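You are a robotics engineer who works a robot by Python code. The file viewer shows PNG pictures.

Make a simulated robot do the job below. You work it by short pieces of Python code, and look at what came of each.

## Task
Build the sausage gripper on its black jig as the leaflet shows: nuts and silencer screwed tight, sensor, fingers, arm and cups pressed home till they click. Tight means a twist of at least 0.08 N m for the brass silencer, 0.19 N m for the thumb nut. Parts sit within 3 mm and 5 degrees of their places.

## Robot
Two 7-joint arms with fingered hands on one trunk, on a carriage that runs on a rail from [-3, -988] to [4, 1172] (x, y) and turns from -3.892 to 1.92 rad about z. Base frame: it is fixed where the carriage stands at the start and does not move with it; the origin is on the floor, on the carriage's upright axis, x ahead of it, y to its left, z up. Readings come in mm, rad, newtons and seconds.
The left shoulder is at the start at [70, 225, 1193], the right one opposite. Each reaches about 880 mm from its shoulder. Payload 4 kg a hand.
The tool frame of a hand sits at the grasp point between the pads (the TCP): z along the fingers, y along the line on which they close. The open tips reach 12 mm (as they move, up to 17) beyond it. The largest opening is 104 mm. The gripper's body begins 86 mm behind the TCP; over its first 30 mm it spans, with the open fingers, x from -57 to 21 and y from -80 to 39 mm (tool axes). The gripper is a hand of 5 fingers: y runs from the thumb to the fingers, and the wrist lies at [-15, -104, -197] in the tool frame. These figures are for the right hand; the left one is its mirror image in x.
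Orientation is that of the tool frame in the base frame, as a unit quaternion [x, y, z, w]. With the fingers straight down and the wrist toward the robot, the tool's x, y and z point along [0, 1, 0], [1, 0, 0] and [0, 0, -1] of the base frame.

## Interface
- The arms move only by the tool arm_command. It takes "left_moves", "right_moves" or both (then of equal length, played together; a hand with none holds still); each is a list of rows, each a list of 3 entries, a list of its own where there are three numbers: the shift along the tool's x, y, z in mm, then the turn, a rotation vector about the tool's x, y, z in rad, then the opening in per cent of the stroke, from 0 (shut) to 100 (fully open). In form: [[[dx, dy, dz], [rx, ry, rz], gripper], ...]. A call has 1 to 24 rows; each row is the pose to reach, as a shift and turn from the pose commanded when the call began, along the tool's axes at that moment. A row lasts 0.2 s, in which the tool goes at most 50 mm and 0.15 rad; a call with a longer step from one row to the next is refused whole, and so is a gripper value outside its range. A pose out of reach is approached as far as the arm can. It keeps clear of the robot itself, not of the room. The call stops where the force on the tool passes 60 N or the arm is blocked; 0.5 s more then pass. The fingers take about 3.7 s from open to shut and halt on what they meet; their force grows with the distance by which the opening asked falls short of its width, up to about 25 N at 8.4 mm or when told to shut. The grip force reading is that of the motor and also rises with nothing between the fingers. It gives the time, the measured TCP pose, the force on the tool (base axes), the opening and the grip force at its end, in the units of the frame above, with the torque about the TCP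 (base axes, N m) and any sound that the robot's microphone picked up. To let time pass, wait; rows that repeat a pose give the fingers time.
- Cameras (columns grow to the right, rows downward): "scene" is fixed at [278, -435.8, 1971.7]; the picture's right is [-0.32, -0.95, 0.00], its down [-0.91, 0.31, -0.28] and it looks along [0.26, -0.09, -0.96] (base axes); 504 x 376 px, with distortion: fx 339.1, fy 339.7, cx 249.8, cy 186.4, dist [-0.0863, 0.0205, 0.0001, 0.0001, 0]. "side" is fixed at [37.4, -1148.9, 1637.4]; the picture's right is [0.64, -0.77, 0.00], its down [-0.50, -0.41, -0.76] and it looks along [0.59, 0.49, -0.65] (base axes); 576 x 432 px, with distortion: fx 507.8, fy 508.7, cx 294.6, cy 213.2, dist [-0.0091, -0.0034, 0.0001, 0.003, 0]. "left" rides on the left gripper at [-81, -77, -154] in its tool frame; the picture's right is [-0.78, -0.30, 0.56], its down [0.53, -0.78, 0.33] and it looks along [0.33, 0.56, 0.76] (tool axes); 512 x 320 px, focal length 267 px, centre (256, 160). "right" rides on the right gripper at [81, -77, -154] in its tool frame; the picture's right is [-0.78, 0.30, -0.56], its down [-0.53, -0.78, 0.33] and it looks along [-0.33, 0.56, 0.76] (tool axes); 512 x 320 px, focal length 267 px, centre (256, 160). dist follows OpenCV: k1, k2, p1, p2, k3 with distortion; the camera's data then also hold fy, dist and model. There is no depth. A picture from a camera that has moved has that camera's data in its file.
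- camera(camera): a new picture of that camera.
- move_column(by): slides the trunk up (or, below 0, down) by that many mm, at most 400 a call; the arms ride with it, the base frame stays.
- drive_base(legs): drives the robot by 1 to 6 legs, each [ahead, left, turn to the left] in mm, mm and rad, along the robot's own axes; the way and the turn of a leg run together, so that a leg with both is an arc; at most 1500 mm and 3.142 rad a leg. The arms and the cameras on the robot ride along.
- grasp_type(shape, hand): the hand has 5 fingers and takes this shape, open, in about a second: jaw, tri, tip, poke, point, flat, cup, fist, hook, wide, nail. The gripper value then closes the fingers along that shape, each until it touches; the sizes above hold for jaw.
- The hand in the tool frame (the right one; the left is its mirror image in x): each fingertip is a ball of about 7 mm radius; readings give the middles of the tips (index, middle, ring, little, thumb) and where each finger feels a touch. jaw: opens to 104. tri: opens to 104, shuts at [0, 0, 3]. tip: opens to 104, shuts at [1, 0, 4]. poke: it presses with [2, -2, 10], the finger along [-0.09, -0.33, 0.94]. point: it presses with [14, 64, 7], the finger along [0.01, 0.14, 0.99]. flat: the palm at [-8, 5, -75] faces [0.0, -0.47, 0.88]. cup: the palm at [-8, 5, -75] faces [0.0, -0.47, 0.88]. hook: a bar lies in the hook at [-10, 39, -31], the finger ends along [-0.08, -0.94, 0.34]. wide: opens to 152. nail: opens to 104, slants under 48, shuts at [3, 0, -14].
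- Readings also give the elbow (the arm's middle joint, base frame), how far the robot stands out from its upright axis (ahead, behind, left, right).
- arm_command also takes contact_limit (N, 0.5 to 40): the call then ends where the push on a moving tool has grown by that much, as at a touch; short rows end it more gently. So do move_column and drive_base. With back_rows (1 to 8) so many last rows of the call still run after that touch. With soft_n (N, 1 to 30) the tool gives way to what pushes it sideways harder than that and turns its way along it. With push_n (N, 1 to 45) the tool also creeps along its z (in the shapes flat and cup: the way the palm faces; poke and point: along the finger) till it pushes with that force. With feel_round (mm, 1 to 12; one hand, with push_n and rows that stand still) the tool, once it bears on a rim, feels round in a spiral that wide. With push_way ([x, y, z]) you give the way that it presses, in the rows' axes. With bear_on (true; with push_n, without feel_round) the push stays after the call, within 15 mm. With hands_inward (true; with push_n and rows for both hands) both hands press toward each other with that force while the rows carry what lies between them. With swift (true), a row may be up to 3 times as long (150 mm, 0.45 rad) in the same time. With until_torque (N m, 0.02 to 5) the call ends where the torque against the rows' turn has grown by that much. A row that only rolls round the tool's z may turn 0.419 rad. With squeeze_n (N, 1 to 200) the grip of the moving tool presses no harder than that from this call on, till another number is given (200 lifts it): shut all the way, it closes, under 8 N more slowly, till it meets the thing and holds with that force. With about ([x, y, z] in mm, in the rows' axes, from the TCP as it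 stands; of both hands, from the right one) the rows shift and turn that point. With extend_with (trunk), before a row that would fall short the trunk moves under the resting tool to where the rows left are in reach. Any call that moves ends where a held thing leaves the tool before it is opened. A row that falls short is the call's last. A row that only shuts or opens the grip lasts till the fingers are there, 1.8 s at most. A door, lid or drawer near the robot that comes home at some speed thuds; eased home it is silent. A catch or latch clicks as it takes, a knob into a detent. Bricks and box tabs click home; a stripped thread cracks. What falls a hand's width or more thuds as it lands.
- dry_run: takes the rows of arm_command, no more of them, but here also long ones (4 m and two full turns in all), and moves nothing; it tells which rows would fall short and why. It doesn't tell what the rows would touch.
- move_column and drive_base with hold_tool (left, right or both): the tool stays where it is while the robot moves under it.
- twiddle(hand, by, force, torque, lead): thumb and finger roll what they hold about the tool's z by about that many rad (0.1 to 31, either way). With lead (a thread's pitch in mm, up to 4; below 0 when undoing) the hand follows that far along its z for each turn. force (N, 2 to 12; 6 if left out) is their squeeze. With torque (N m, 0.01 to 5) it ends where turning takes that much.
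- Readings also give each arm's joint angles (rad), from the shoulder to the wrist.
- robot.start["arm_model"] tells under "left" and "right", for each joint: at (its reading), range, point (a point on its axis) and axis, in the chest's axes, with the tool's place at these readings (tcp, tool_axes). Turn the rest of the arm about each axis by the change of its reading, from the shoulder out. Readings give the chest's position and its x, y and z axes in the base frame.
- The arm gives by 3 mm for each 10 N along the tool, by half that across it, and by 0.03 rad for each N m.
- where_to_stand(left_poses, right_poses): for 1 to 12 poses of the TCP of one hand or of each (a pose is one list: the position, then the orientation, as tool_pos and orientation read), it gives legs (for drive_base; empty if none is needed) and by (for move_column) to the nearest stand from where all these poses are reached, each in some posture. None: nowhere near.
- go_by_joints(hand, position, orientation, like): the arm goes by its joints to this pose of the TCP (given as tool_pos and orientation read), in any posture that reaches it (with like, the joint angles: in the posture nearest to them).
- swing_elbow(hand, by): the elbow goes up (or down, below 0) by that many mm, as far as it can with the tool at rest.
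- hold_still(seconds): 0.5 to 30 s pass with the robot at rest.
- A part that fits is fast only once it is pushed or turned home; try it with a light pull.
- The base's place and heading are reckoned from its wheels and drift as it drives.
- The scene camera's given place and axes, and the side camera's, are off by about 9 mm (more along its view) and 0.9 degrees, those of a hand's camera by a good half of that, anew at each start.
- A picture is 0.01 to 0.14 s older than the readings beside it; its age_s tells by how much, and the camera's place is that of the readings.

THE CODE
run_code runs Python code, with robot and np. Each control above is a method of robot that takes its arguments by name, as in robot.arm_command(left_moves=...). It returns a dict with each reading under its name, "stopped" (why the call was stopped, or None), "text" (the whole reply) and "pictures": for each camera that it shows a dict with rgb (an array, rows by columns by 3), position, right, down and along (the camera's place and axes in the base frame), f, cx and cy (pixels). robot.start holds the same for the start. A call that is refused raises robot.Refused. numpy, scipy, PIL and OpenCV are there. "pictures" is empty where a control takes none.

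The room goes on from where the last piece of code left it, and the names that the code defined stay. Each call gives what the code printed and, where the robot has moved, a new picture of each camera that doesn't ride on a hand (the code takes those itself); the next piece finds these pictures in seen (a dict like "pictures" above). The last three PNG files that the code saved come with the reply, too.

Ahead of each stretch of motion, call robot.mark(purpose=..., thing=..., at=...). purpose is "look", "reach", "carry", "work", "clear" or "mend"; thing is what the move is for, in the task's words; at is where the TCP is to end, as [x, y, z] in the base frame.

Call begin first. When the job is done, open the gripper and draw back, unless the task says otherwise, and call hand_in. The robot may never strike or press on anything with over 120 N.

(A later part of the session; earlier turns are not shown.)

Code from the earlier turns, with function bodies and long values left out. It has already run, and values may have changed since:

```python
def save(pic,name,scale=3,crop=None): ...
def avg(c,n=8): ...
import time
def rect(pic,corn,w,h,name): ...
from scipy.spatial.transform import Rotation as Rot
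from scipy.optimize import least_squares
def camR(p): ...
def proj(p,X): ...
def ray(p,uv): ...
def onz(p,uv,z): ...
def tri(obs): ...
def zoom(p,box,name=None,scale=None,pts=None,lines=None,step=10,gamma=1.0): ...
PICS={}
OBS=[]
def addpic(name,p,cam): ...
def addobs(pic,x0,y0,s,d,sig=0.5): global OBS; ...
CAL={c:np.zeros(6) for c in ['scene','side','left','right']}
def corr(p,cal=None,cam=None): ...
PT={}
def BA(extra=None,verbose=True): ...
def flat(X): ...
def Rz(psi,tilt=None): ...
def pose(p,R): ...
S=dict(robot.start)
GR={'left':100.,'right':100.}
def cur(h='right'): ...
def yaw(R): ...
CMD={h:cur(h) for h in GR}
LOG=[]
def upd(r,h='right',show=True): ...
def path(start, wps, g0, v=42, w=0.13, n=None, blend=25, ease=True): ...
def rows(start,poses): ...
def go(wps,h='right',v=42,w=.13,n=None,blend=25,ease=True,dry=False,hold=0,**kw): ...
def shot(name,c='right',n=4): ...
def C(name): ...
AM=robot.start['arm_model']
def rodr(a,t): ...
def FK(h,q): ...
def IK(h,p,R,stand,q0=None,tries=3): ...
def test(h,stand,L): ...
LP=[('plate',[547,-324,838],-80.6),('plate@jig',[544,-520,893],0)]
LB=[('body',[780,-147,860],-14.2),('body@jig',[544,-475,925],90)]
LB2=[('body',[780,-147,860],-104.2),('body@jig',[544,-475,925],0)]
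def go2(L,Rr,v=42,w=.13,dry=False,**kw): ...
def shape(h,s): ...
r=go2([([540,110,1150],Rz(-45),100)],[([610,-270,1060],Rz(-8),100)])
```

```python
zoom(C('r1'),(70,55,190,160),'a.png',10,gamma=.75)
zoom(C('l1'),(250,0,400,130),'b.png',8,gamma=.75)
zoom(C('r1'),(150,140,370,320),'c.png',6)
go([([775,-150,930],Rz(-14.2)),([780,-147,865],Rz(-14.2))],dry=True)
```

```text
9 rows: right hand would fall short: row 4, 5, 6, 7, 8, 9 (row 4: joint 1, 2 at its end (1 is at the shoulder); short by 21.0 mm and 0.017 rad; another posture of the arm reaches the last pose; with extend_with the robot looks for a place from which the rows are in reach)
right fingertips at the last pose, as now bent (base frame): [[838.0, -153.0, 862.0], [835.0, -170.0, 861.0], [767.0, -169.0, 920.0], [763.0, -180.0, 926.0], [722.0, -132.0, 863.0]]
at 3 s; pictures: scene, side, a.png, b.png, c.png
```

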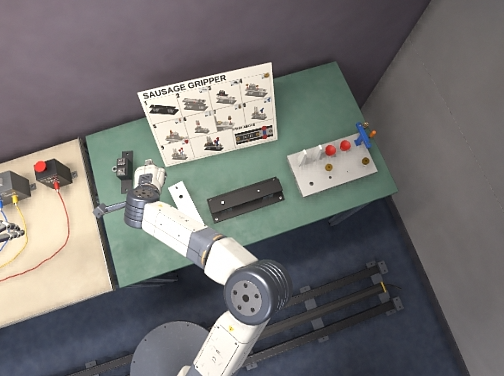

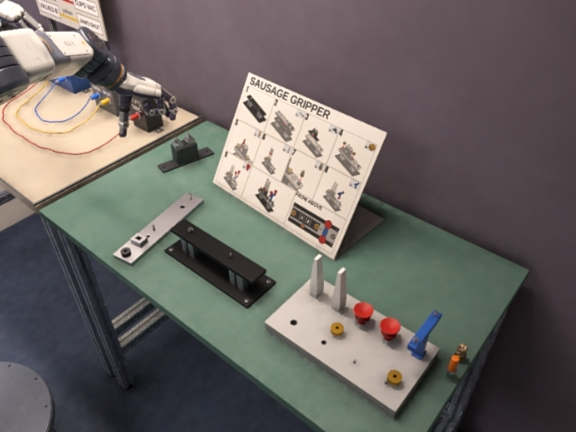

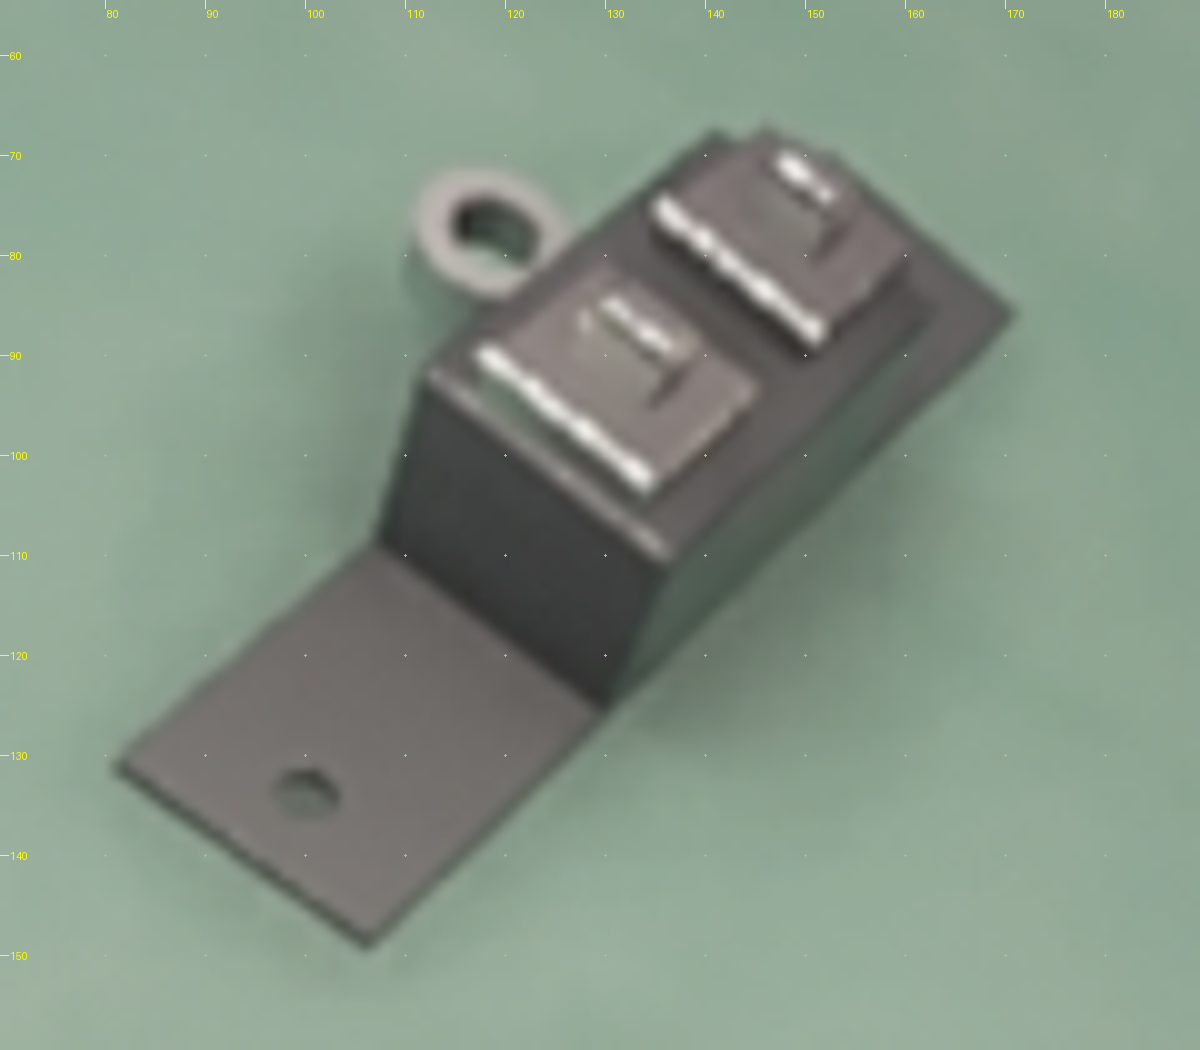

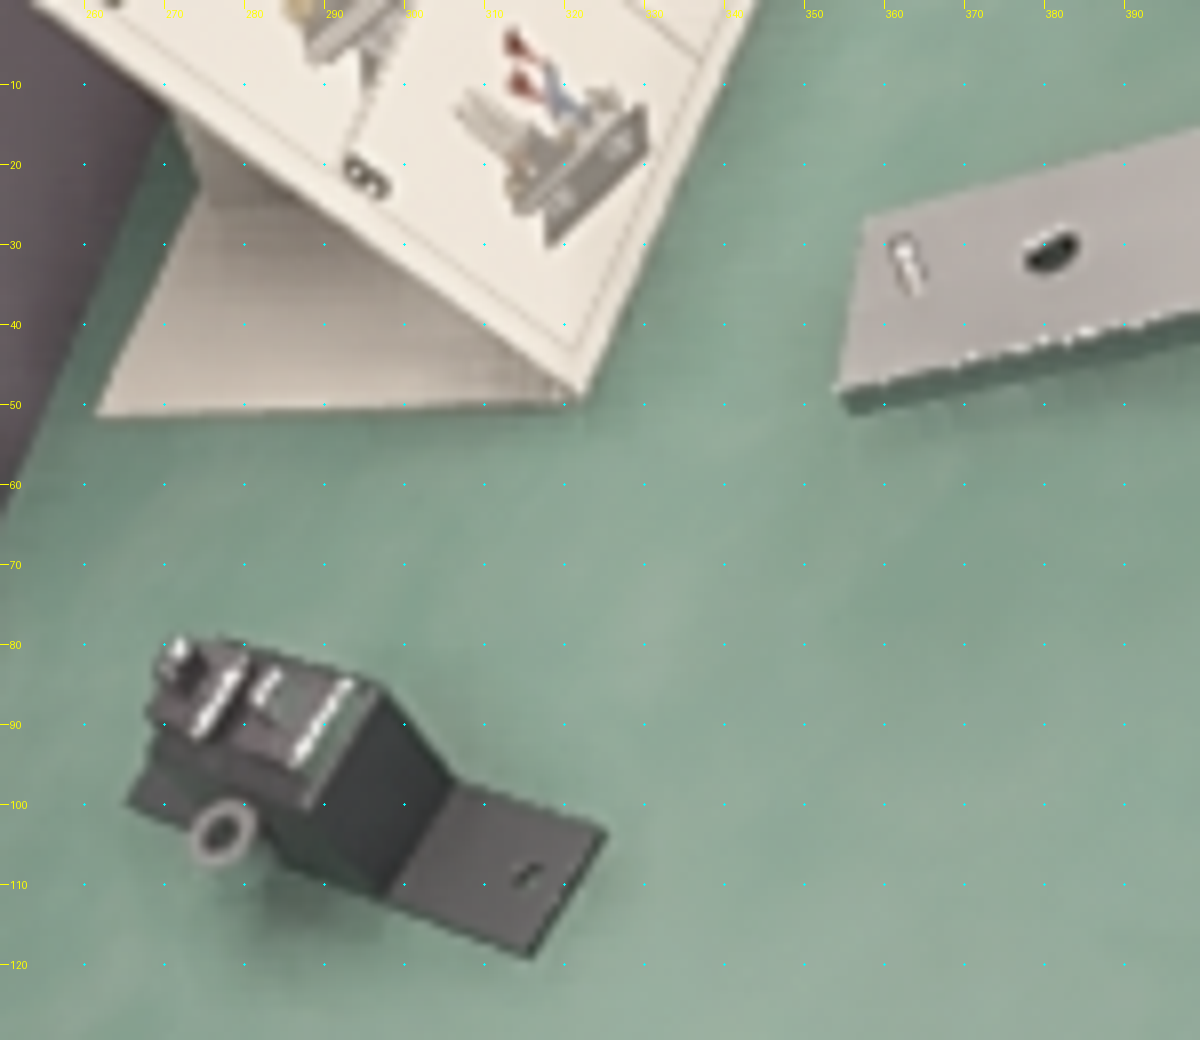

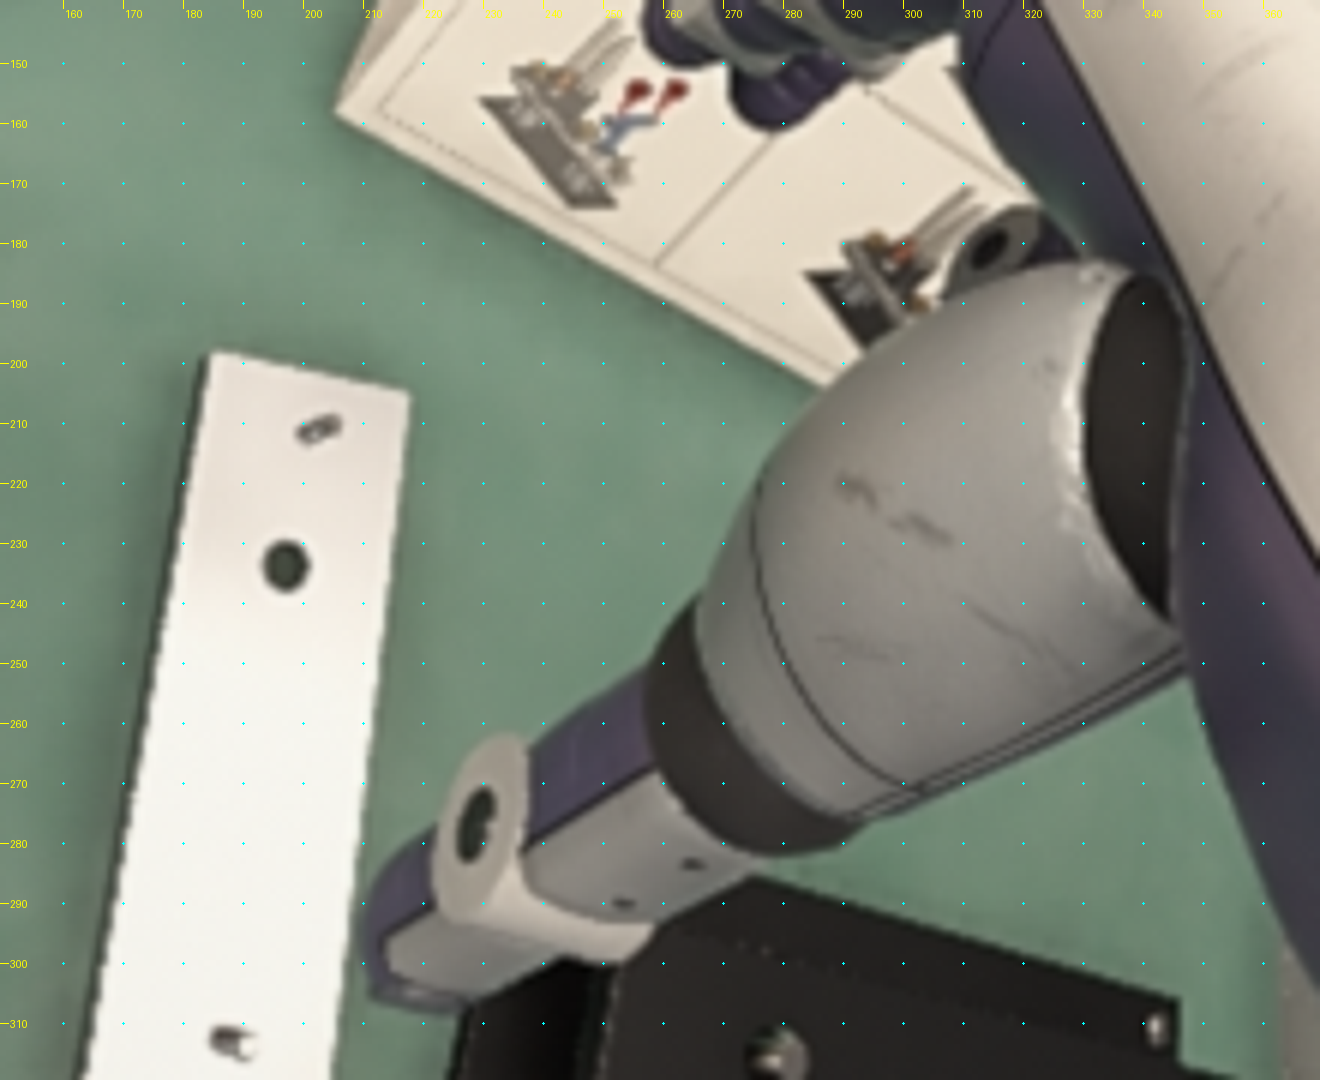

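```python
addobs('r1',70,55,10,dict(bNL=(110,762),bNR=(372,944),bFR=(1019,312),bHn=(307,793),bRing=(495,231),btNL=(421,370),btNR=(671,560),btFL=(714,128),btFR=(937,300),bbNL=(377,540),bbNR=(606,713)))
addobs('l1',250,0,8,dict(bNL=(530,956),bNR=(606,828),bFL=(123,803),bHn=(527,878),bRing=(223,832),btNL=(306,806),btNR=(382,683),bbNL=(387,900),bbNR=(457,780),lBL=(586,394),lBack=(95,416),pFR=(863,218),pFL=(834,394),pHb=(1052,253),pSf=(901,240)))
addobs('left0',320,100,10,dict(btNL=(283,650),btNR=(501,578),btFL=(194,353),btFR=(408,270),bbNL=(356,740),bbNR=(567,675)))
addobs('left0',0,0,3,dict(lBack=(1167,168)))
addobs('r1',150,140,6,dict(lBL=(333,112),pFL=(210,350),pFR=(411,393),pHb=(286,565),pSf=(331,423),pSn=(247,1046)))
addobs('r1',0,0,3,dict(lBack=(711,254),lTR=(1462,468)),.7)
addobs('l1',0,0,3,dict(pHs=(1378,37),pSn=(1332,27)),.7)
BA(flat)
def resid(th=1.0):
    for pn,k,uv,s in OBS:
        if k in PT:
            e=proj(C(pn),PT[k])-uv
            if np.linalg.norm(e)>th: print(pn,k,e)
resid()
for n in ['r1','l1']:
    p,R=PICS[n]['tool']; print(R.inv().apply(PICS[n]['position']-p),R.inv().apply(C(n)['position']-p), R.inv().apply(camR(PICS[n]))*100)
```

```text
scene [  0.77   1.15  -5.54   2.55 -12.02  -5.01]
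side [  0.41   0.36   6.05  -4.58 -12.24  -5.65]
left [ 3.72 -4.36 15.02 -7.37 -1.27  6.55]
right [ 4.33  2.58 -8.11  6.39 -3.58 -2.46]
rms 0.508176360872736
pFL [ 675.58 -280.58  831.33]
pFR [ 683.97 -336.13  831.42]
pNR [ 427.06 -378.    831.42]
pNL [ 418.19 -321.24  831.51]
pHb [ 630.25 -315.8   831.55]
pHs [ 506.68 -335.4   831.5 ]
pPort [ 436.91 -346.92  843.7 ]
jsLF [ 513.3  -408.    827.94]
jsRF [ 512.16 -642.94  827.89]
jtLB [ 568.96 -402.29  877.89]
jtLF [ 526.01 -401.71  877.86]
jtRF [ 524.96 -650.34  877.81]
jtRB [ 566.54 -651.16  877.81]
jbLF [ 502.17 -396.67  825.62]
jbRF [ 502.26 -655.7   823.6 ]
dB [ 547.33 -446.37  889.88]
dS [ 546.49 -571.05  890.05]
bHn [ 719.25 -137.6   825.36]
bHf [ 850.66 -171.3   825.26]
bNL [ 711.82 -115.61  825.18]
bNR [ 702.21 -154.47  825.01]
bFR [ 857.52 -194.3   825.22]
bFL [ 867.55 -155.91  825.3 ]
lBL [ 755.14 -293.31  825.62]
pSf [ 662.7  -310.61  849.39]
pSn [ 528.33 -332.64  848.22]
bRing [ 791.27 -126.06  866.69]
tFL [980.69 -32.63 814.38]
yNL [ 486.21 -715.96  842.18]
yNR [  483.88 -1006.58   842.15]
yH1 [ 521.08 -760.56  842.18]
yH2 [ 520.45 -832.8   842.17]
nut1 [ 553.85 -838.84  856.82]
nut2 [ 532.46 -974.93  856.8 ]
f1 [ 606.2  -751.38  947.68]
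f2 [ 605.39 -806.68  947.67]
cup1 [ 605.21 -861.59  878.11]
cup2 [ 604.37 -919.97  878.08]
armF [ 646.45 -981.76  920.84]
armN [ 573.58 -980.85  920.89]
sens [  619.79 -1042.76   873.09]
sil [  665.27 -1040.2    853.84]
lTL [ 906.4  -305.19 1085.62]
lTR [ 873.16 -724.73 1085.05]
lBR [ 724.52 -712.77  823.39]
tFR [  977.12 -1062.82   814.32]
tNL [399.93 -30.95 814.23]
btNL [ 758.78 -129.26  876.78]
btNR [ 750.16 -165.97  875.94]
btFL [ 820.57 -143.92  874.43]
btFR [ 805.24 -181.35  884.33]
bbNL [ 759.97 -128.82  826.44]
bbNR [ 750.26 -166.3   826.89]
lBack [ 948.95 -308.56  822.12]
side0 pFL [-1.    0.42]
scene0 armN [-0.05 -2.16]
[  83.13  -77.04 -155.63] [  81.09  -82.25 -163.36] [[-77.52  29.8  -55.7 ]
 [-53.67 -77.58  33.19]
 [-33.32  55.62  76.13]]
[ -81.91  -76.55 -154.73] [ -82.09  -65.91 -142.68] [[-77.53 -29.57  55.81]
 [ 53.52 -77.68  33.2 ]
 [ 33.53  55.61  76.05]]
at 3 s; pictures: none, as the robot has not moved
```

```python
r=robot.camera(camera='right'); print(r.keys()); print(r['text'])
def circ(c,r,n=(0,0,1),k=36):
    n=np.array(n,float);n/=np.linalg.norm(n);a=np.cross(n,[.3,.9,.1]);a/=np.linalg.norm(a);b=np.cross(n,a)
    t=np.linspace(0,2*np.pi,k+1)[:,None];return np.array(c)+r*(np.cos(t)*a+np.sin(t)*b)
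for h in GR:
    PICS[h+'0']['tool']=(np.array(robot.start[h+'_tool_pos']),Rot.from_quat(robot.start[h+'_orientation'])); PICS[h+'0']['tips']=np.array(robot.start[h+'_fingertips'])
def tiplines(n,view=None):
    q=C(n);p,R=q['tool'];o=C(view or n)['position'];return [circ(p+R.apply(t),7,p+R.apply(t)-o) for t in q['tips']]
zoom(C('right0'),(190,100,370,320),'a.png',5,lines=tiplines('right0'))
zoom(C('left0'),(110,90,320,320),'b.png',5,lines=tiplines('left0'))
zoom(C('side0'),(40,10,170,220),'c.png',5,lines=tiplines('left0','side0')+tiplines('right0','side0'))
```

```text
dict_keys(['stopped', 'text', 'taken', 'pictures'])
taken
at 3 s; pictures: a.png, b.png, c.png
```

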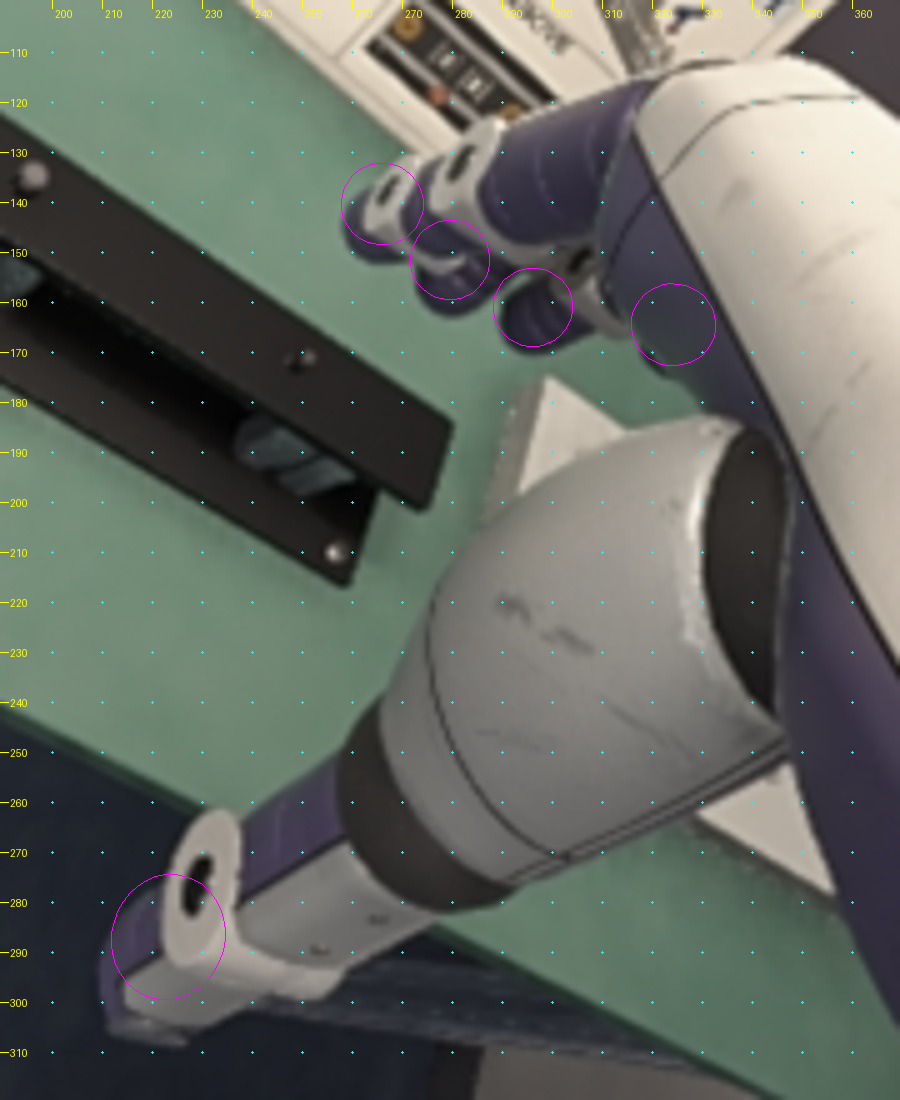

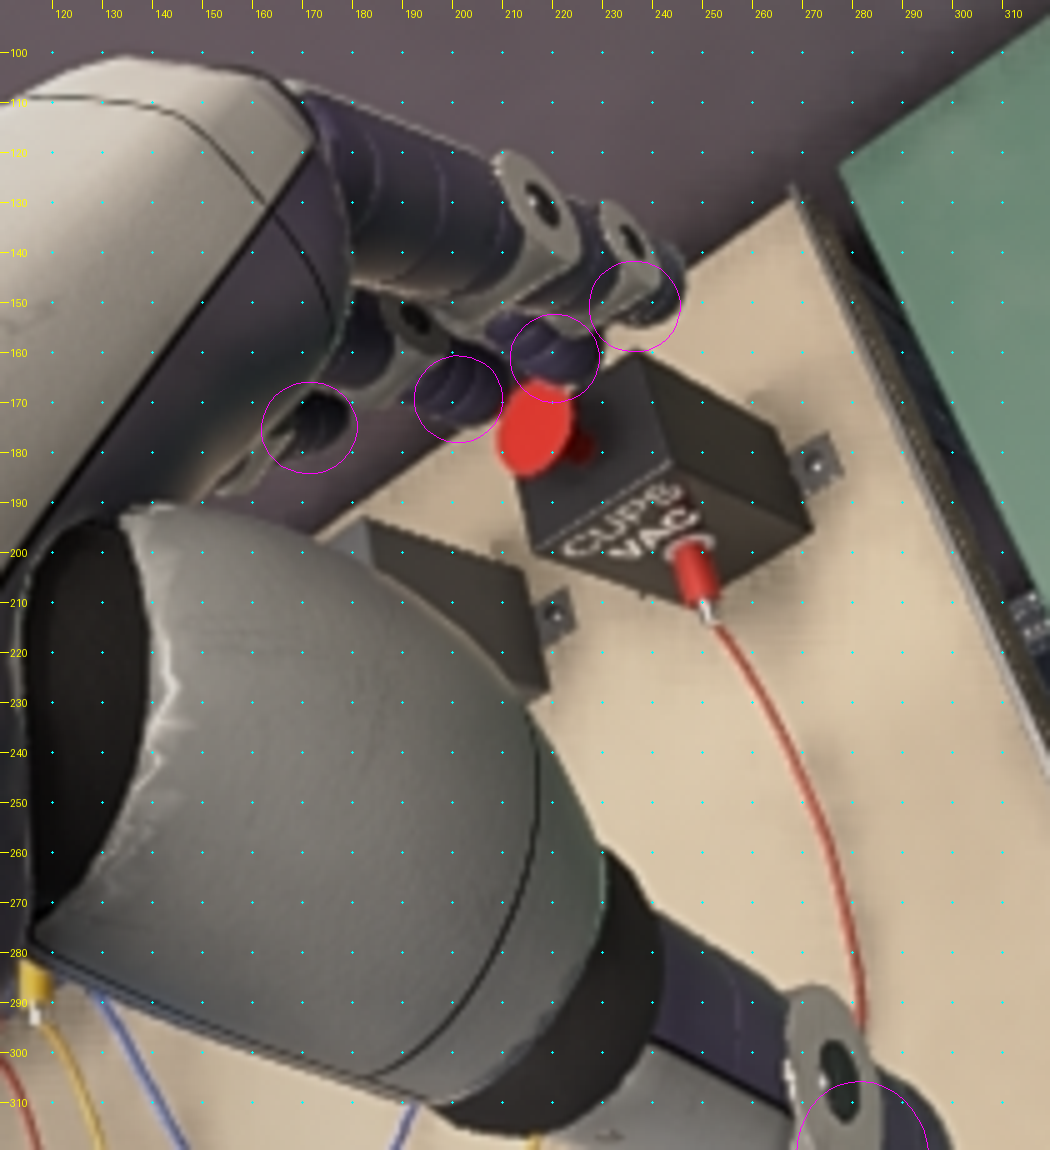

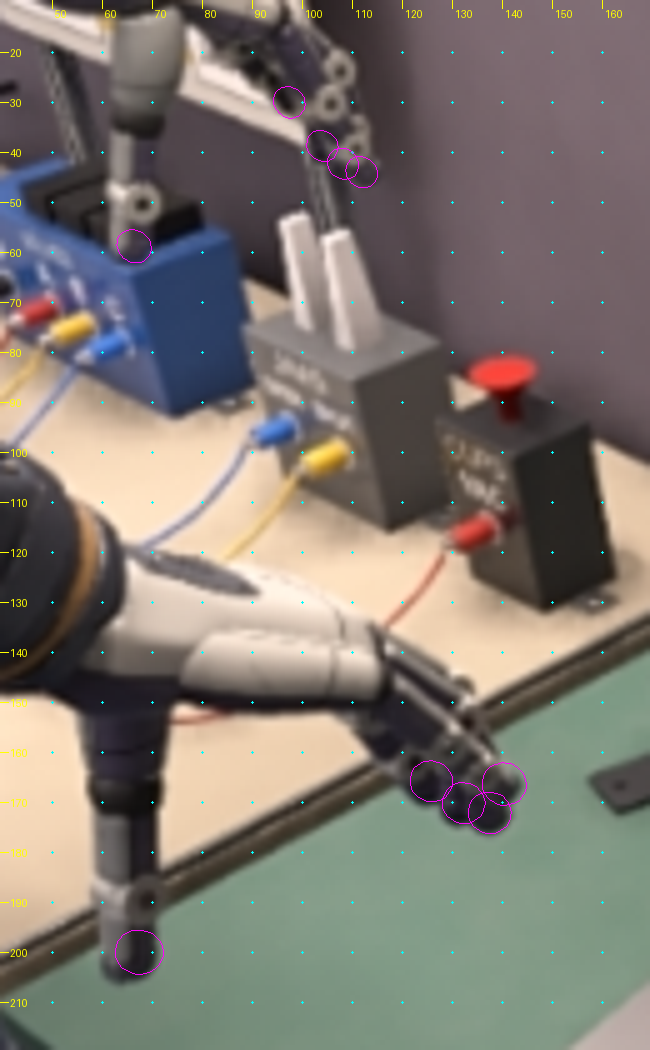

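```python
MR=np.array([[-.7764,.2962,-.5564],[-.5347,-.7769,.3324],[-.3337,.5556,.7616]])
NOM={'right':dict(position=np.array([81.5,-77,-154.]),right=MR[0],down=MR[1],along=MR[2],f=266.9,cx=256.,cy=160.,cam='right'),
     'left':dict(position=np.array([-81.5,-77,-154.]),right=MR[0]*[1,-1,-1],down=MR[1]*[-1,1,1],along=MR[2]*[-1,1,1],f=266.9,cx=256.,cy=160.,cam='left')}
px=lambda x0,y0,s,X,Y:np.array([X/s+x0-.5,Y/s+y0-.5])
KNOWN=[('right',[6,59,3],px(190,100,5,383,224),1.2),('right',[-11,59,4],px(190,100,5,453,277),1.2),('right',[-28,60,0],px(190,100,5,533,314),1.2),
       ('left',[-6,59,3],px(110,90,5,643,283),1.2),('left',[11,59,4],px(110,90,5,553,341),1.2),('left',[28,60,0],px(110,90,5,462,387),1.2)]
MIR=[(px(190,100,5,389,191),px(110,90,5,630,241)),(px(190,100,5,461,164),px(110,90,5,542,205)),(px(190,100,5,198,885),px(110,90,5,840,1080))]
CAL={c:np.r_[CAL[c][:6],0] for c in CAL}; PN={}; DR={0:np.zeros(3)}; STAND=0
def corr(p,cal=None,pn=None,dr=None):
    c=(cal or CAL)[p['cam']].copy(); R=camR(p); q=dict(p); pos=np.array(p['position'],float)
    if p['cam'] in GR and 'name' in p:
        d=(dr or DR)[p['stand']]
        if np.any(d):
            Rd=Rot.from_euler('z',d[2]).as_matrix(); b=np.r_[p['base'][:2],0]; pos=Rd@(pos-b)+b+[d[0],d[1],0]; R=R@Rd.T
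        c[:6]+=(PN if pn is None else pn).get(p['name'],np.zeros(6))
    q['position']=pos+R.T@c[:3]
    q['right'],q['down'],q['along']=Rot.from_rotvec(c[3:6]).as_matrix()@R
    q['f']=p['f']*(1+c[6]); q['fy']=p.get('fy',p['f'])*(1+c[6]); return q
def addpic(name,p,cam): q=dict(p); q.update(cam=cam,name=name,stand=STAND,base=np.array(S['robot x, y, heading'])); PICS[name]=q
for n in PICS: PICS[n].update(name=n,stand=0,base=np.zeros(3))
from scipy.sparse import lil_matrix
def BA(extra=None,verbose=True,fs=.002):
    from collections import Counter
    cnt=Counter(o[1] for o in OBS); names=[k for k in cnt if cnt[k]>=2]
    for k in names:
        if k not in PT: PT[k]=tri([(corr(PICS[o[0]]),o[2]) for o in OBS if o[1]==k])[0]
    cams=list(CAL); idx={k:i for i,k in enumerate(names)}; grp={}
    for o in OBS:
        if o[1] in idx: grp.setdefault(o[0],[]).append(o)
    G={pn:([idx[o[1]] for o in g],np.array([o[2] for o in g]),np.array([o[3] for o in g])[:,None]) for pn,g in grp.items()}
    hp=[n for n in grp if PICS[n]['cam'] in GR]; st=[k for k in DR if k!=STAND]
    sc=np.array([1,1,1,1e-3,1e-3,1e-3,1e-3]); o1=28; o2=o1+6*len(hp); o3=o2+3*len(st); sd=np.array([1,1,1e-3])
    def un(x):
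        dr={k:x[o2+3*i:o2+3*i+3]*sd for i,k in enumerate(st)}; dr[STAND]=np.zeros(3)
        return {c:x[7*i:7*i+7]*sc for i,c in enumerate(cams)},{n:x[o1+6*i:o1+6*i+6]*sc[:6] for i,n in enumerate(hp)},dr,x[o3:].reshape(-1,3)
    cache={}
    def res(x):
        cal,pn,dr,X=un(x); r=[]
        for n,(ii,uv,sg) in G.items():
            p=PICS[n]; key=(n,cal[p['cam']].tobytes(),pn[n].tobytes() if n in pn else 0,dr[p['stand']].tobytes())
            if key not in cache: cache[key]=corr(p,cal,pn,dr)
            k2=(key,X[ii].tobytes())
            if k2 not in cache: cache[k2]=((np.atleast_2d(proj(cache[key],X[ii]))-uv)/sg).ravel()
            r.append(cache[k2])
        for c in cams: r.append(cal[c]/np.r_[np.array([6,6,15,.012,.012,.012])*(1 if c in('scene','side') else .6),fs])
        for n in hp: r.append(pn[n]/[.6,.6,.6,.0012,.0012,.0012])
        for k in st: r.append(dr[k]/[4,8,.006])
        key=(cal['left'].tobytes(),cal['right'].tobytes())
        if key not in cache:
            N={h:corr(NOM[h],cal) for h in GR}; rr=[(proj(N[h],P_)-uv)/s for h,P_,uv,s in KNOWN]
            for a,b in MIR:
                oa,da=ray(N['right'],a); ob,db=ray(N['left'],b); ob=ob*[-1,1,1]; db=db*[-1,1,1]; nn=np.cross(ob-oa,da); rr.append([267*(nn@db)/np.linalg.norm(nn)/1.0])
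            cache[key]=np.concatenate(rr)
        r.append(cache[key])
        if extra: r.append(extra({k:X[i] for k,i in idx.items()}))
        return np.concatenate(r)
    x0=np.concatenate([CAL[c]/sc for c in cams]+[PN.get(n,np.zeros(6))/sc[:6] for n in hp]+[DR[k]/sd for k in st]+[PT[k] for k in names])
    s=least_squares(res,x0,loss='soft_l1',f_scale=2,max_nfev=15)
    cal,pn,dr,X=un(s.x); CAL.update(cal); PN.update(pn); DR.update(dr)
    for c in cams: print(c,cal[c]/sc)
    for k,i in idx.items(): PT[k]=X[i]
    print('rms',np.sqrt(np.mean(s.fun**2)),'cost',s.cost,{k:DR[k]/sd for k in st})
    if verbose: print('; '.join(f'{k} {PT[k].round(1)}' for k in names if verbose is True or k.startswith(verbose)))
OBS=[o for o in OBS if not(o[1]=='btFR' or (o[0]=='scene0' and o[1]=='armN'))]
def flat(X):
    r=[]
    for g,s in FLAT:
        z=np.array([X[k][2] for k in g if k in X])
        if len(z): r.append((z-z.mean())/s)
    return np.concatenate(r)
FLAT=[(['pFL','pFR','pNR','pNL','pHb','pHs'],.4),(['tFL','tFR','tNL'],.5),(['jtLB','jtLF','jtRF','jtRB'],.3),(['bNL','bNR','bFR','bFL','bHn','bHf','bbNL','bbNR'],.4),(['yNL','yNR','yH1','yH2'],.3),(['nut1','nut2'],.3),(['jsLF','jsRF'],.3),(['f1','f2'],.3),(['cup1','cup2'],.3),(['armF','armN'],.3),(['btNL','btNR','btFL'],.3),(['pSf','pSn'],.3),(['dB','dS'],.3)]
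t=time.time();BA(flat,False,.02);BA(flat);print(time.time()-t)
e,m,q,el=IK('right',[780,-152,950],Rz(-14.4),(0,0,1193),q0=[1.23,.21,-1.24,.77,.66,-1.06,.91],tries=1);print(e,m,q,el);qb=q
q0=np.array(S['right_joint angles'])
for s in np.linspace(0,1,9): print(FK('right',q0+(q-q0)*s)[0]+[0,0,1193])
```

```text
scene [ -2.7    0.46   0.4    3.01 -11.97  -4.05  -3.67]
side [  0.13  -2.91   8.84  -3.93 -10.64  -5.11   1.11]
left [  2.08   0.01  18.69 -11.5   -2.46   9.69  -1.1 ]
right [ 1.94 -1.27 -9.02  8.44 -4.13 -0.31  0.78]
rms 0.3863540541020264 cost 29.650540634462526 {}
scene [ -2.59   0.77  -3.72   2.73 -11.85  -4.09  -0.15]
side [  0.04  -2.99   9.99  -3.8  -10.77  -5.22   0.05]
left [  2.03   0.05  18.38 -11.68  -2.66   9.59  -0.05]
right [ 1.92 -1.3  -8.69  8.59 -4.19 -0.34  0.06]
rms 0.3868639898113324 cost 29.73774807111231 {}
pFL [ 676.3 -277.5  831.9]; pFR [ 684.7 -333.   832. ]; pNR [ 428.4 -374.9  832. ]; pNL [ 419.5 -318.2  832.1]; pHb [ 631.2 -312.7  832.1]; pHs [ 508.  -332.3  832.1]; pPort [ 438.2 -343.9  844.3]; jsLF [ 514.4 -404.9  828.9]; jsRF [ 513.6 -639.6  828.8]; jtLB [ 570.1 -399.1  878.7]; jtLF [ 527.2 -398.5  878.6]; jtRF [ 526.5 -647.   878.6]; jtRB [ 568.  -647.8  878.6]; jbLF [ 503.4 -393.6  826.4]; jbRF [ 503.6 -652.4  824.7]; dB [ 548.6 -443.1  890.7]; dS [ 547.9 -567.7  890.7]; bHn [ 719.6 -134.9  826. ]; bHf [ 850.8 -168.4  825.9]; bNL [ 712.2 -113.   825.9]; bNR [ 702.6 -151.7  825.8]; bFR [ 857.4 -191.4  825.9]; bFL [ 867.4 -153.2  826. ]; lBL [ 755.6 -290.2  826.2]; pSf [ 663.7 -307.6  849.4]; pSn [ 529.4 -329.5  849.3]; bRing [ 791.6 -123.3  866.7]; tFL [980.1 -30.4 815.4]; yNL [ 487.9 -712.4  842.9]; yNR [  485.9 -1002.6   842.9]; yH1 [ 522.7 -756.9  842.9]; yH2 [ 522.2 -829.   842.9]; nut1 [ 555.5 -835.   857.6]; nut2 [ 534.4 -970.9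  857.5]; f1 [ 607.7 -747.7  948.3]; f2 [ 606.9 -802.9  948.2]; cup1 [ 606.8 -857.7  878.8]; cup2 [ 606.  -916.   878.8]; armF [ 649.  -977.5  920.2]; sens [  621.6 -1038.5   873.8]; sil [  666.9 -1035.9   854.6]; lTL [ 906.8 -302.  1085.7]; lTR [ 874.4 -720.7 1085.4]; lBR [ 725.6 -709.   824.1]; tFR [  977.8 -1058.1   815.3]; tNL [400.8 -28.8 815.2]; btNL [ 759.4 -126.4  876.4]; btNR [ 750.4 -163.   876.4]; btFL [ 819.4 -141.2  876.4]; bbNL [ 760.7 -126.1  825.9]; bbNR [ 751.3 -163.6  826. ]; lBack [ 949.  -305.6  822.6]
1.2883594036102295
0.005801675912886117 0.6821537200572814 [ 1.39  0.28 -1.32  0.89  0.81 -1.19  0.92] [ 397.48 -300.75 1137.94]
[ 610.13 -267.25 1060.04]
[ 606.57 -465.86 1111.21]
[ 553.53 -610.56 1088.33]
[ 513.75 -670.16  999.47]
[ 524.21 -639.81  892.09]
[ 581.81 -539.63  818.01]
[ 658.79 -404.29  804.77]
[ 728.92 -268.06  852.37]
[ 780. -152.  950.]
at 3 s; pictures: none, as the robot has not moved
```

```python
def gj(h,p,R,like=None):
    kw={} if like is None else {'like':[float(v) for v in like]}
    r=upd(robot.go_by_joints(hand=h,position=[float(v) for v in p],orientation=[float(v) for v in R.as_quat()],**kw),h)
    CMD[h]=cur(h) if r['stopped'] else (np.array(p,float),R); print(r[h+'_joint angles'],r[h+'_elbow']); return r
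e,m,q,el=IK('right',[745,-170,990],Rz(-14.4),(0,0,1193),q0=qb,tries=1);print(q)
try:
    r=gj('right',[745,-170,990],Rz(-14.4),q); print(r['text'])
    zoom(shot('r2'),(0,0,512,320),'a.png',3,step=20)
except robot.Refused as ex: print(ex)
```

```text
[ 1.48  0.44 -1.42  1.16  0.91 -1.28  1.03]
t=8.3 pos=[ 745.7 -170.   990.5] yaw=-14.38 z=(-0.0004,-0.0028) F=[0.2, 0.0, 0.2] M=[-0.02, 0.0, 0.01] open=102.2 grip=0.1 stopped=None
[1.447, 0.433, -1.356, 1.159, 0.866, -1.306, 1.002] [386.0, -351.4, 1159.8]
time: 8.3
left_tool_pos: [538.4, 110.0, 1150.5]
left_orientation: [0.923, 0.384, 0.003, 0.0]
left_force: [-0.2, -0.2, -0.8]
left_moment: [0.04, -0.03, -0.02]
left_opening: 103.5
left_grip_force: 0.0
left_shape: jaw
left_fingertips: [[-5.8, 57.4, 3.2], [10.9, 58.8, 3.7], [28.0, 60.3, -0.3], [42.6, 57.1, -18.6], [-0.1, -58.2, 2.3]]
left_joint angles: [1.26, 0.525, -0.627, 1.831, 1.243, -1.761, 0.232]
left_elbow: [359.7, 385.1, 1115.8]
right_tool_pos: [745.7, -170.0, 990.5]
right_orientation: [0.79, 0.613, -0.001, 0.001]
right_force: [0.2, 0.0, 0.2]
right_moment: [-0.02, 0.0, 0.01]
right_opening: 102.2
right_grip_force: 0.1
right_shape: tri
right_fingertips: [[7.9, 57.8, 3.0], [-9.3, 58.8, 3.9], [-24.2, -7.0, -55.6], [-37.5, -8.0, -61.4], [-0.2, -59.7, 1.7]]
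right_joint angles: [1.447, 0.433, -1.356, 1.159, 0.866, -1.306, 1.002]
right_elbow: [386.0, -351.4, 1159.8]
trunk travel left (down, up): [-688.0, 252.0]
robot x, y, heading: [2.0, 0.2, 0.001]
stands out: [819.0, 228.0, 1392.0, 1209.0]
chest position: [-0.5, 0.6, 1192.4]
chest axes: [[1.0, 0.0, 0.0], [0.0, 1.0, -0.0002], [0.0, 0.0002, 1.0]]
at 8 s; pictures: scene, side, a.png
```

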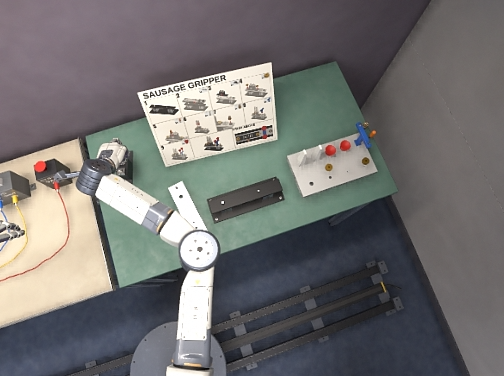

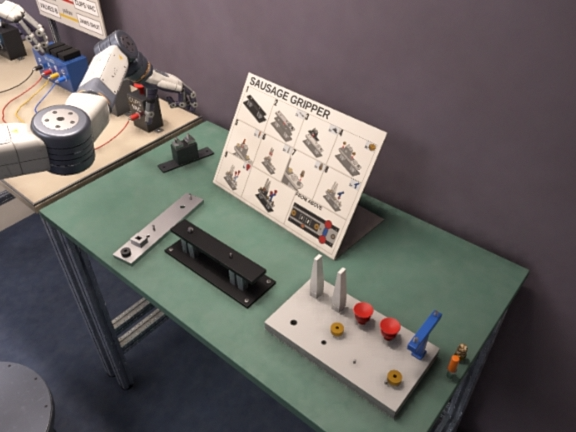

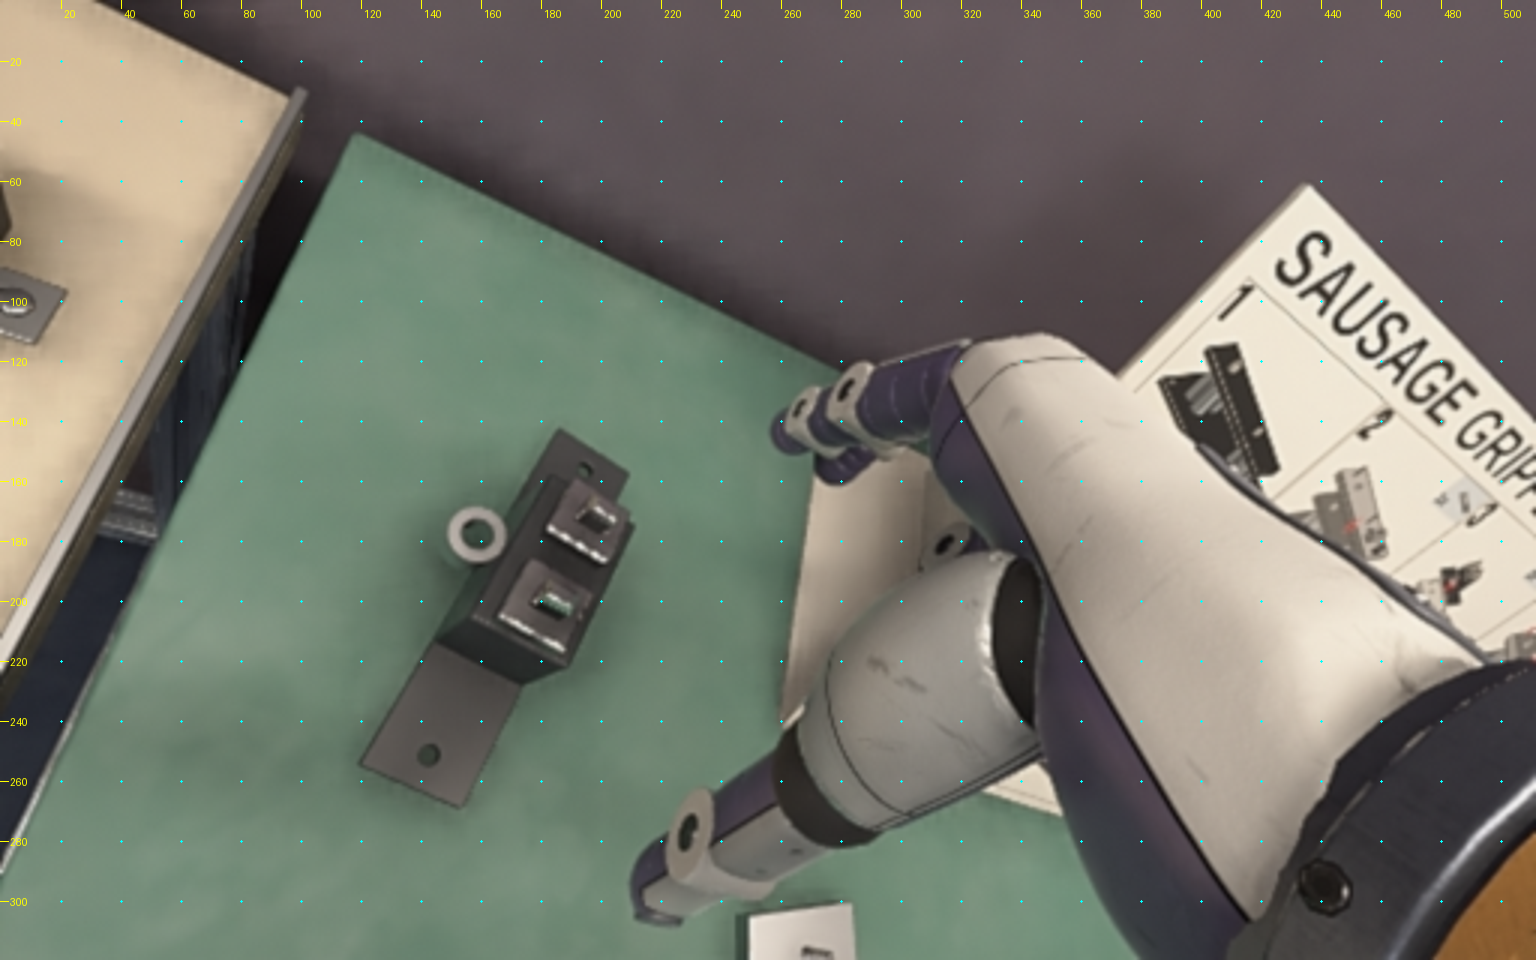

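```python
zoom(C('r2'),(105,135,225,280),'a.png',8,gamma=.7,pts=[PT[k] for k in PT if k[0]=='b' and k!='btFR'])
print(proj(C('r2'),[PT['tFL'],PT['lTL'],PT['pFL'],PT['pFR']])*3+1.5)
p,R=PICS['r2']['tool']; print(R.inv().apply(PICS['r2']['position']-p))
```

```text
[[ 350.38  132.71]
 [1307.63  180.55]
 [ 748.    914.53]
 [ 851.16  902.  ]]
[  81.82  -78.54 -154.66]
at 8 s; pictures: a.png
```

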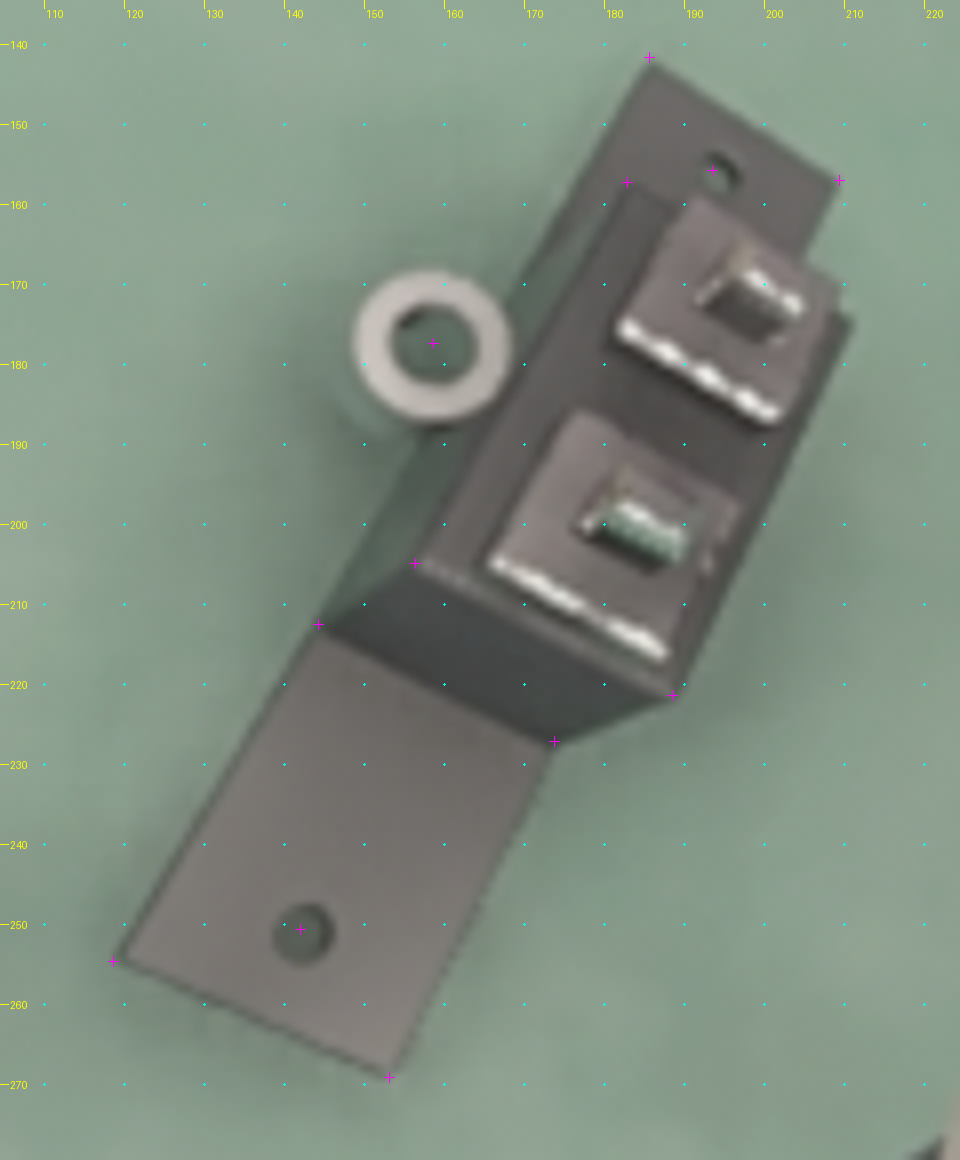

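```python
addobs('r2',105,135,8,dict(bNL=(120,959),bNR=(396,1077),bFL=(653,59),bFR=(842,181),bHn=(304,933),bHf=(717,173),bRing=(433,345),btNL=(418,565),btNR=(677,699),btFL=(629,182),btFR=(857,317),bbNL=(321,628),bbNR=(555,747),bT1=(649,503),bT2=(777,280)),.4)
addobs('r1',70,55,10,dict(btFR=(937,308),bT1=(649,313),bT2=(818,170)),.7)
addobs('r2',0,0,3,dict(lTL=(1308,182),pFL=(749,915),pFR=(852,903)),.7)
FLAT.append((['bT1','bT2'],.3)); FLAT.append((['btNL','btNR','btFL','btFR'],.3))
BA(flat,'b')
bc=np.mean([PT[k] for k in ['bNL','bNR','bFL','bFR','bHn','bHf']],0); d=(PT['bFL']+PT['bFR']+PT['bHf']-PT['bNL']-PT['bNR']-PT['bHn']); bpsi=np.degrees(np.arctan2(d[1],d[0])); print(bc,bpsi,np.linalg.norm(PT['bHf']-PT['bHn']),np.linalg.norm(PT['pSf']-PT['pSn']))
Rb=Rz(bpsi); g=np.r_[bc[:2],869]+Rb.apply([.5,.5,0])
W=[(g+[0,0,55],Rb,82),(g,Rb,80)]
go(W,v=28,dry=True)
r=go(W,v=28); print(r['right_fingertips'])
zoom(shot('r3'),(100,80,400,320),'a.png',4)
```

```text
scene [ -2.74   0.85  -3.65   2.94 -12.06  -4.67  -0.15]
side [ -0.63  -3.03   9.95  -3.66 -11.11  -5.76   0.07]
left [  2.01   0.08  18.2  -11.82  -2.97   9.48  -0.04]
right [ 1.96 -1.48 -8.96  9.34 -3.95 -0.53  0.15]
rms 0.3856054000910199 cost 33.35458797482447 {}
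bHn [ 719.2 -135.1  826.3]; bHf [ 850.5 -168.8  826.2]; bNL [ 712.3 -113.2  826.1]; bNR [ 702.6 -152.   826. ]; bFR [ 857.2 -191.6  826.1]; bFL [ 867.2 -153.4  826.2]; bRing [ 791.6 -123.2  866.3]; btNL [ 759.3 -126.5  876.4]; btNR [ 750.1 -163.3  876.4]; btFL [ 819.4 -141.2  876.4]; bbNL [ 760.2 -126.3  826.2]; bbNR [ 750.6 -163.6  826.2]; btFR [ 810.6 -178.8  876.4]; bT1 [ 767.6 -146.9  899.8]; bT2 [ 801.8 -157.2  899.9]
[ 784.82 -152.36  826.13] -14.447919324806842 135.56578010612083 136.07069738843333
7 rows: every row is in reach
right fingertips at the last pose, as now bent (base frame): [[844.0, -159.0, 866.0], [840.0, -175.0, 865.0], [772.0, -174.0, 924.0], [768.0, -186.0, 930.0], [727.0, -137.0, 867.0]]
t=10.1 pos=[ 785.5 -153.1  868.1] yaw=-14.38 z=(-0.0016,-0.0012) F=[-0.1, -0.6, -0.4] M=[-0.02, 0.01, 0.0] open=84.0 grip=0.0 stopped=None
    {"right joints allow a turn about the tool's z of": [0.524, -0.873]}
[[9.4, 47.5, 3.8], [-8.5, 49.7, 4.3], [-24.2, -7.0, -55.6], [-35.8, -7.3, -62.4], [0.1, -50.1, 2.6]]
at 10 s; pictures: scene, side, a.png
```

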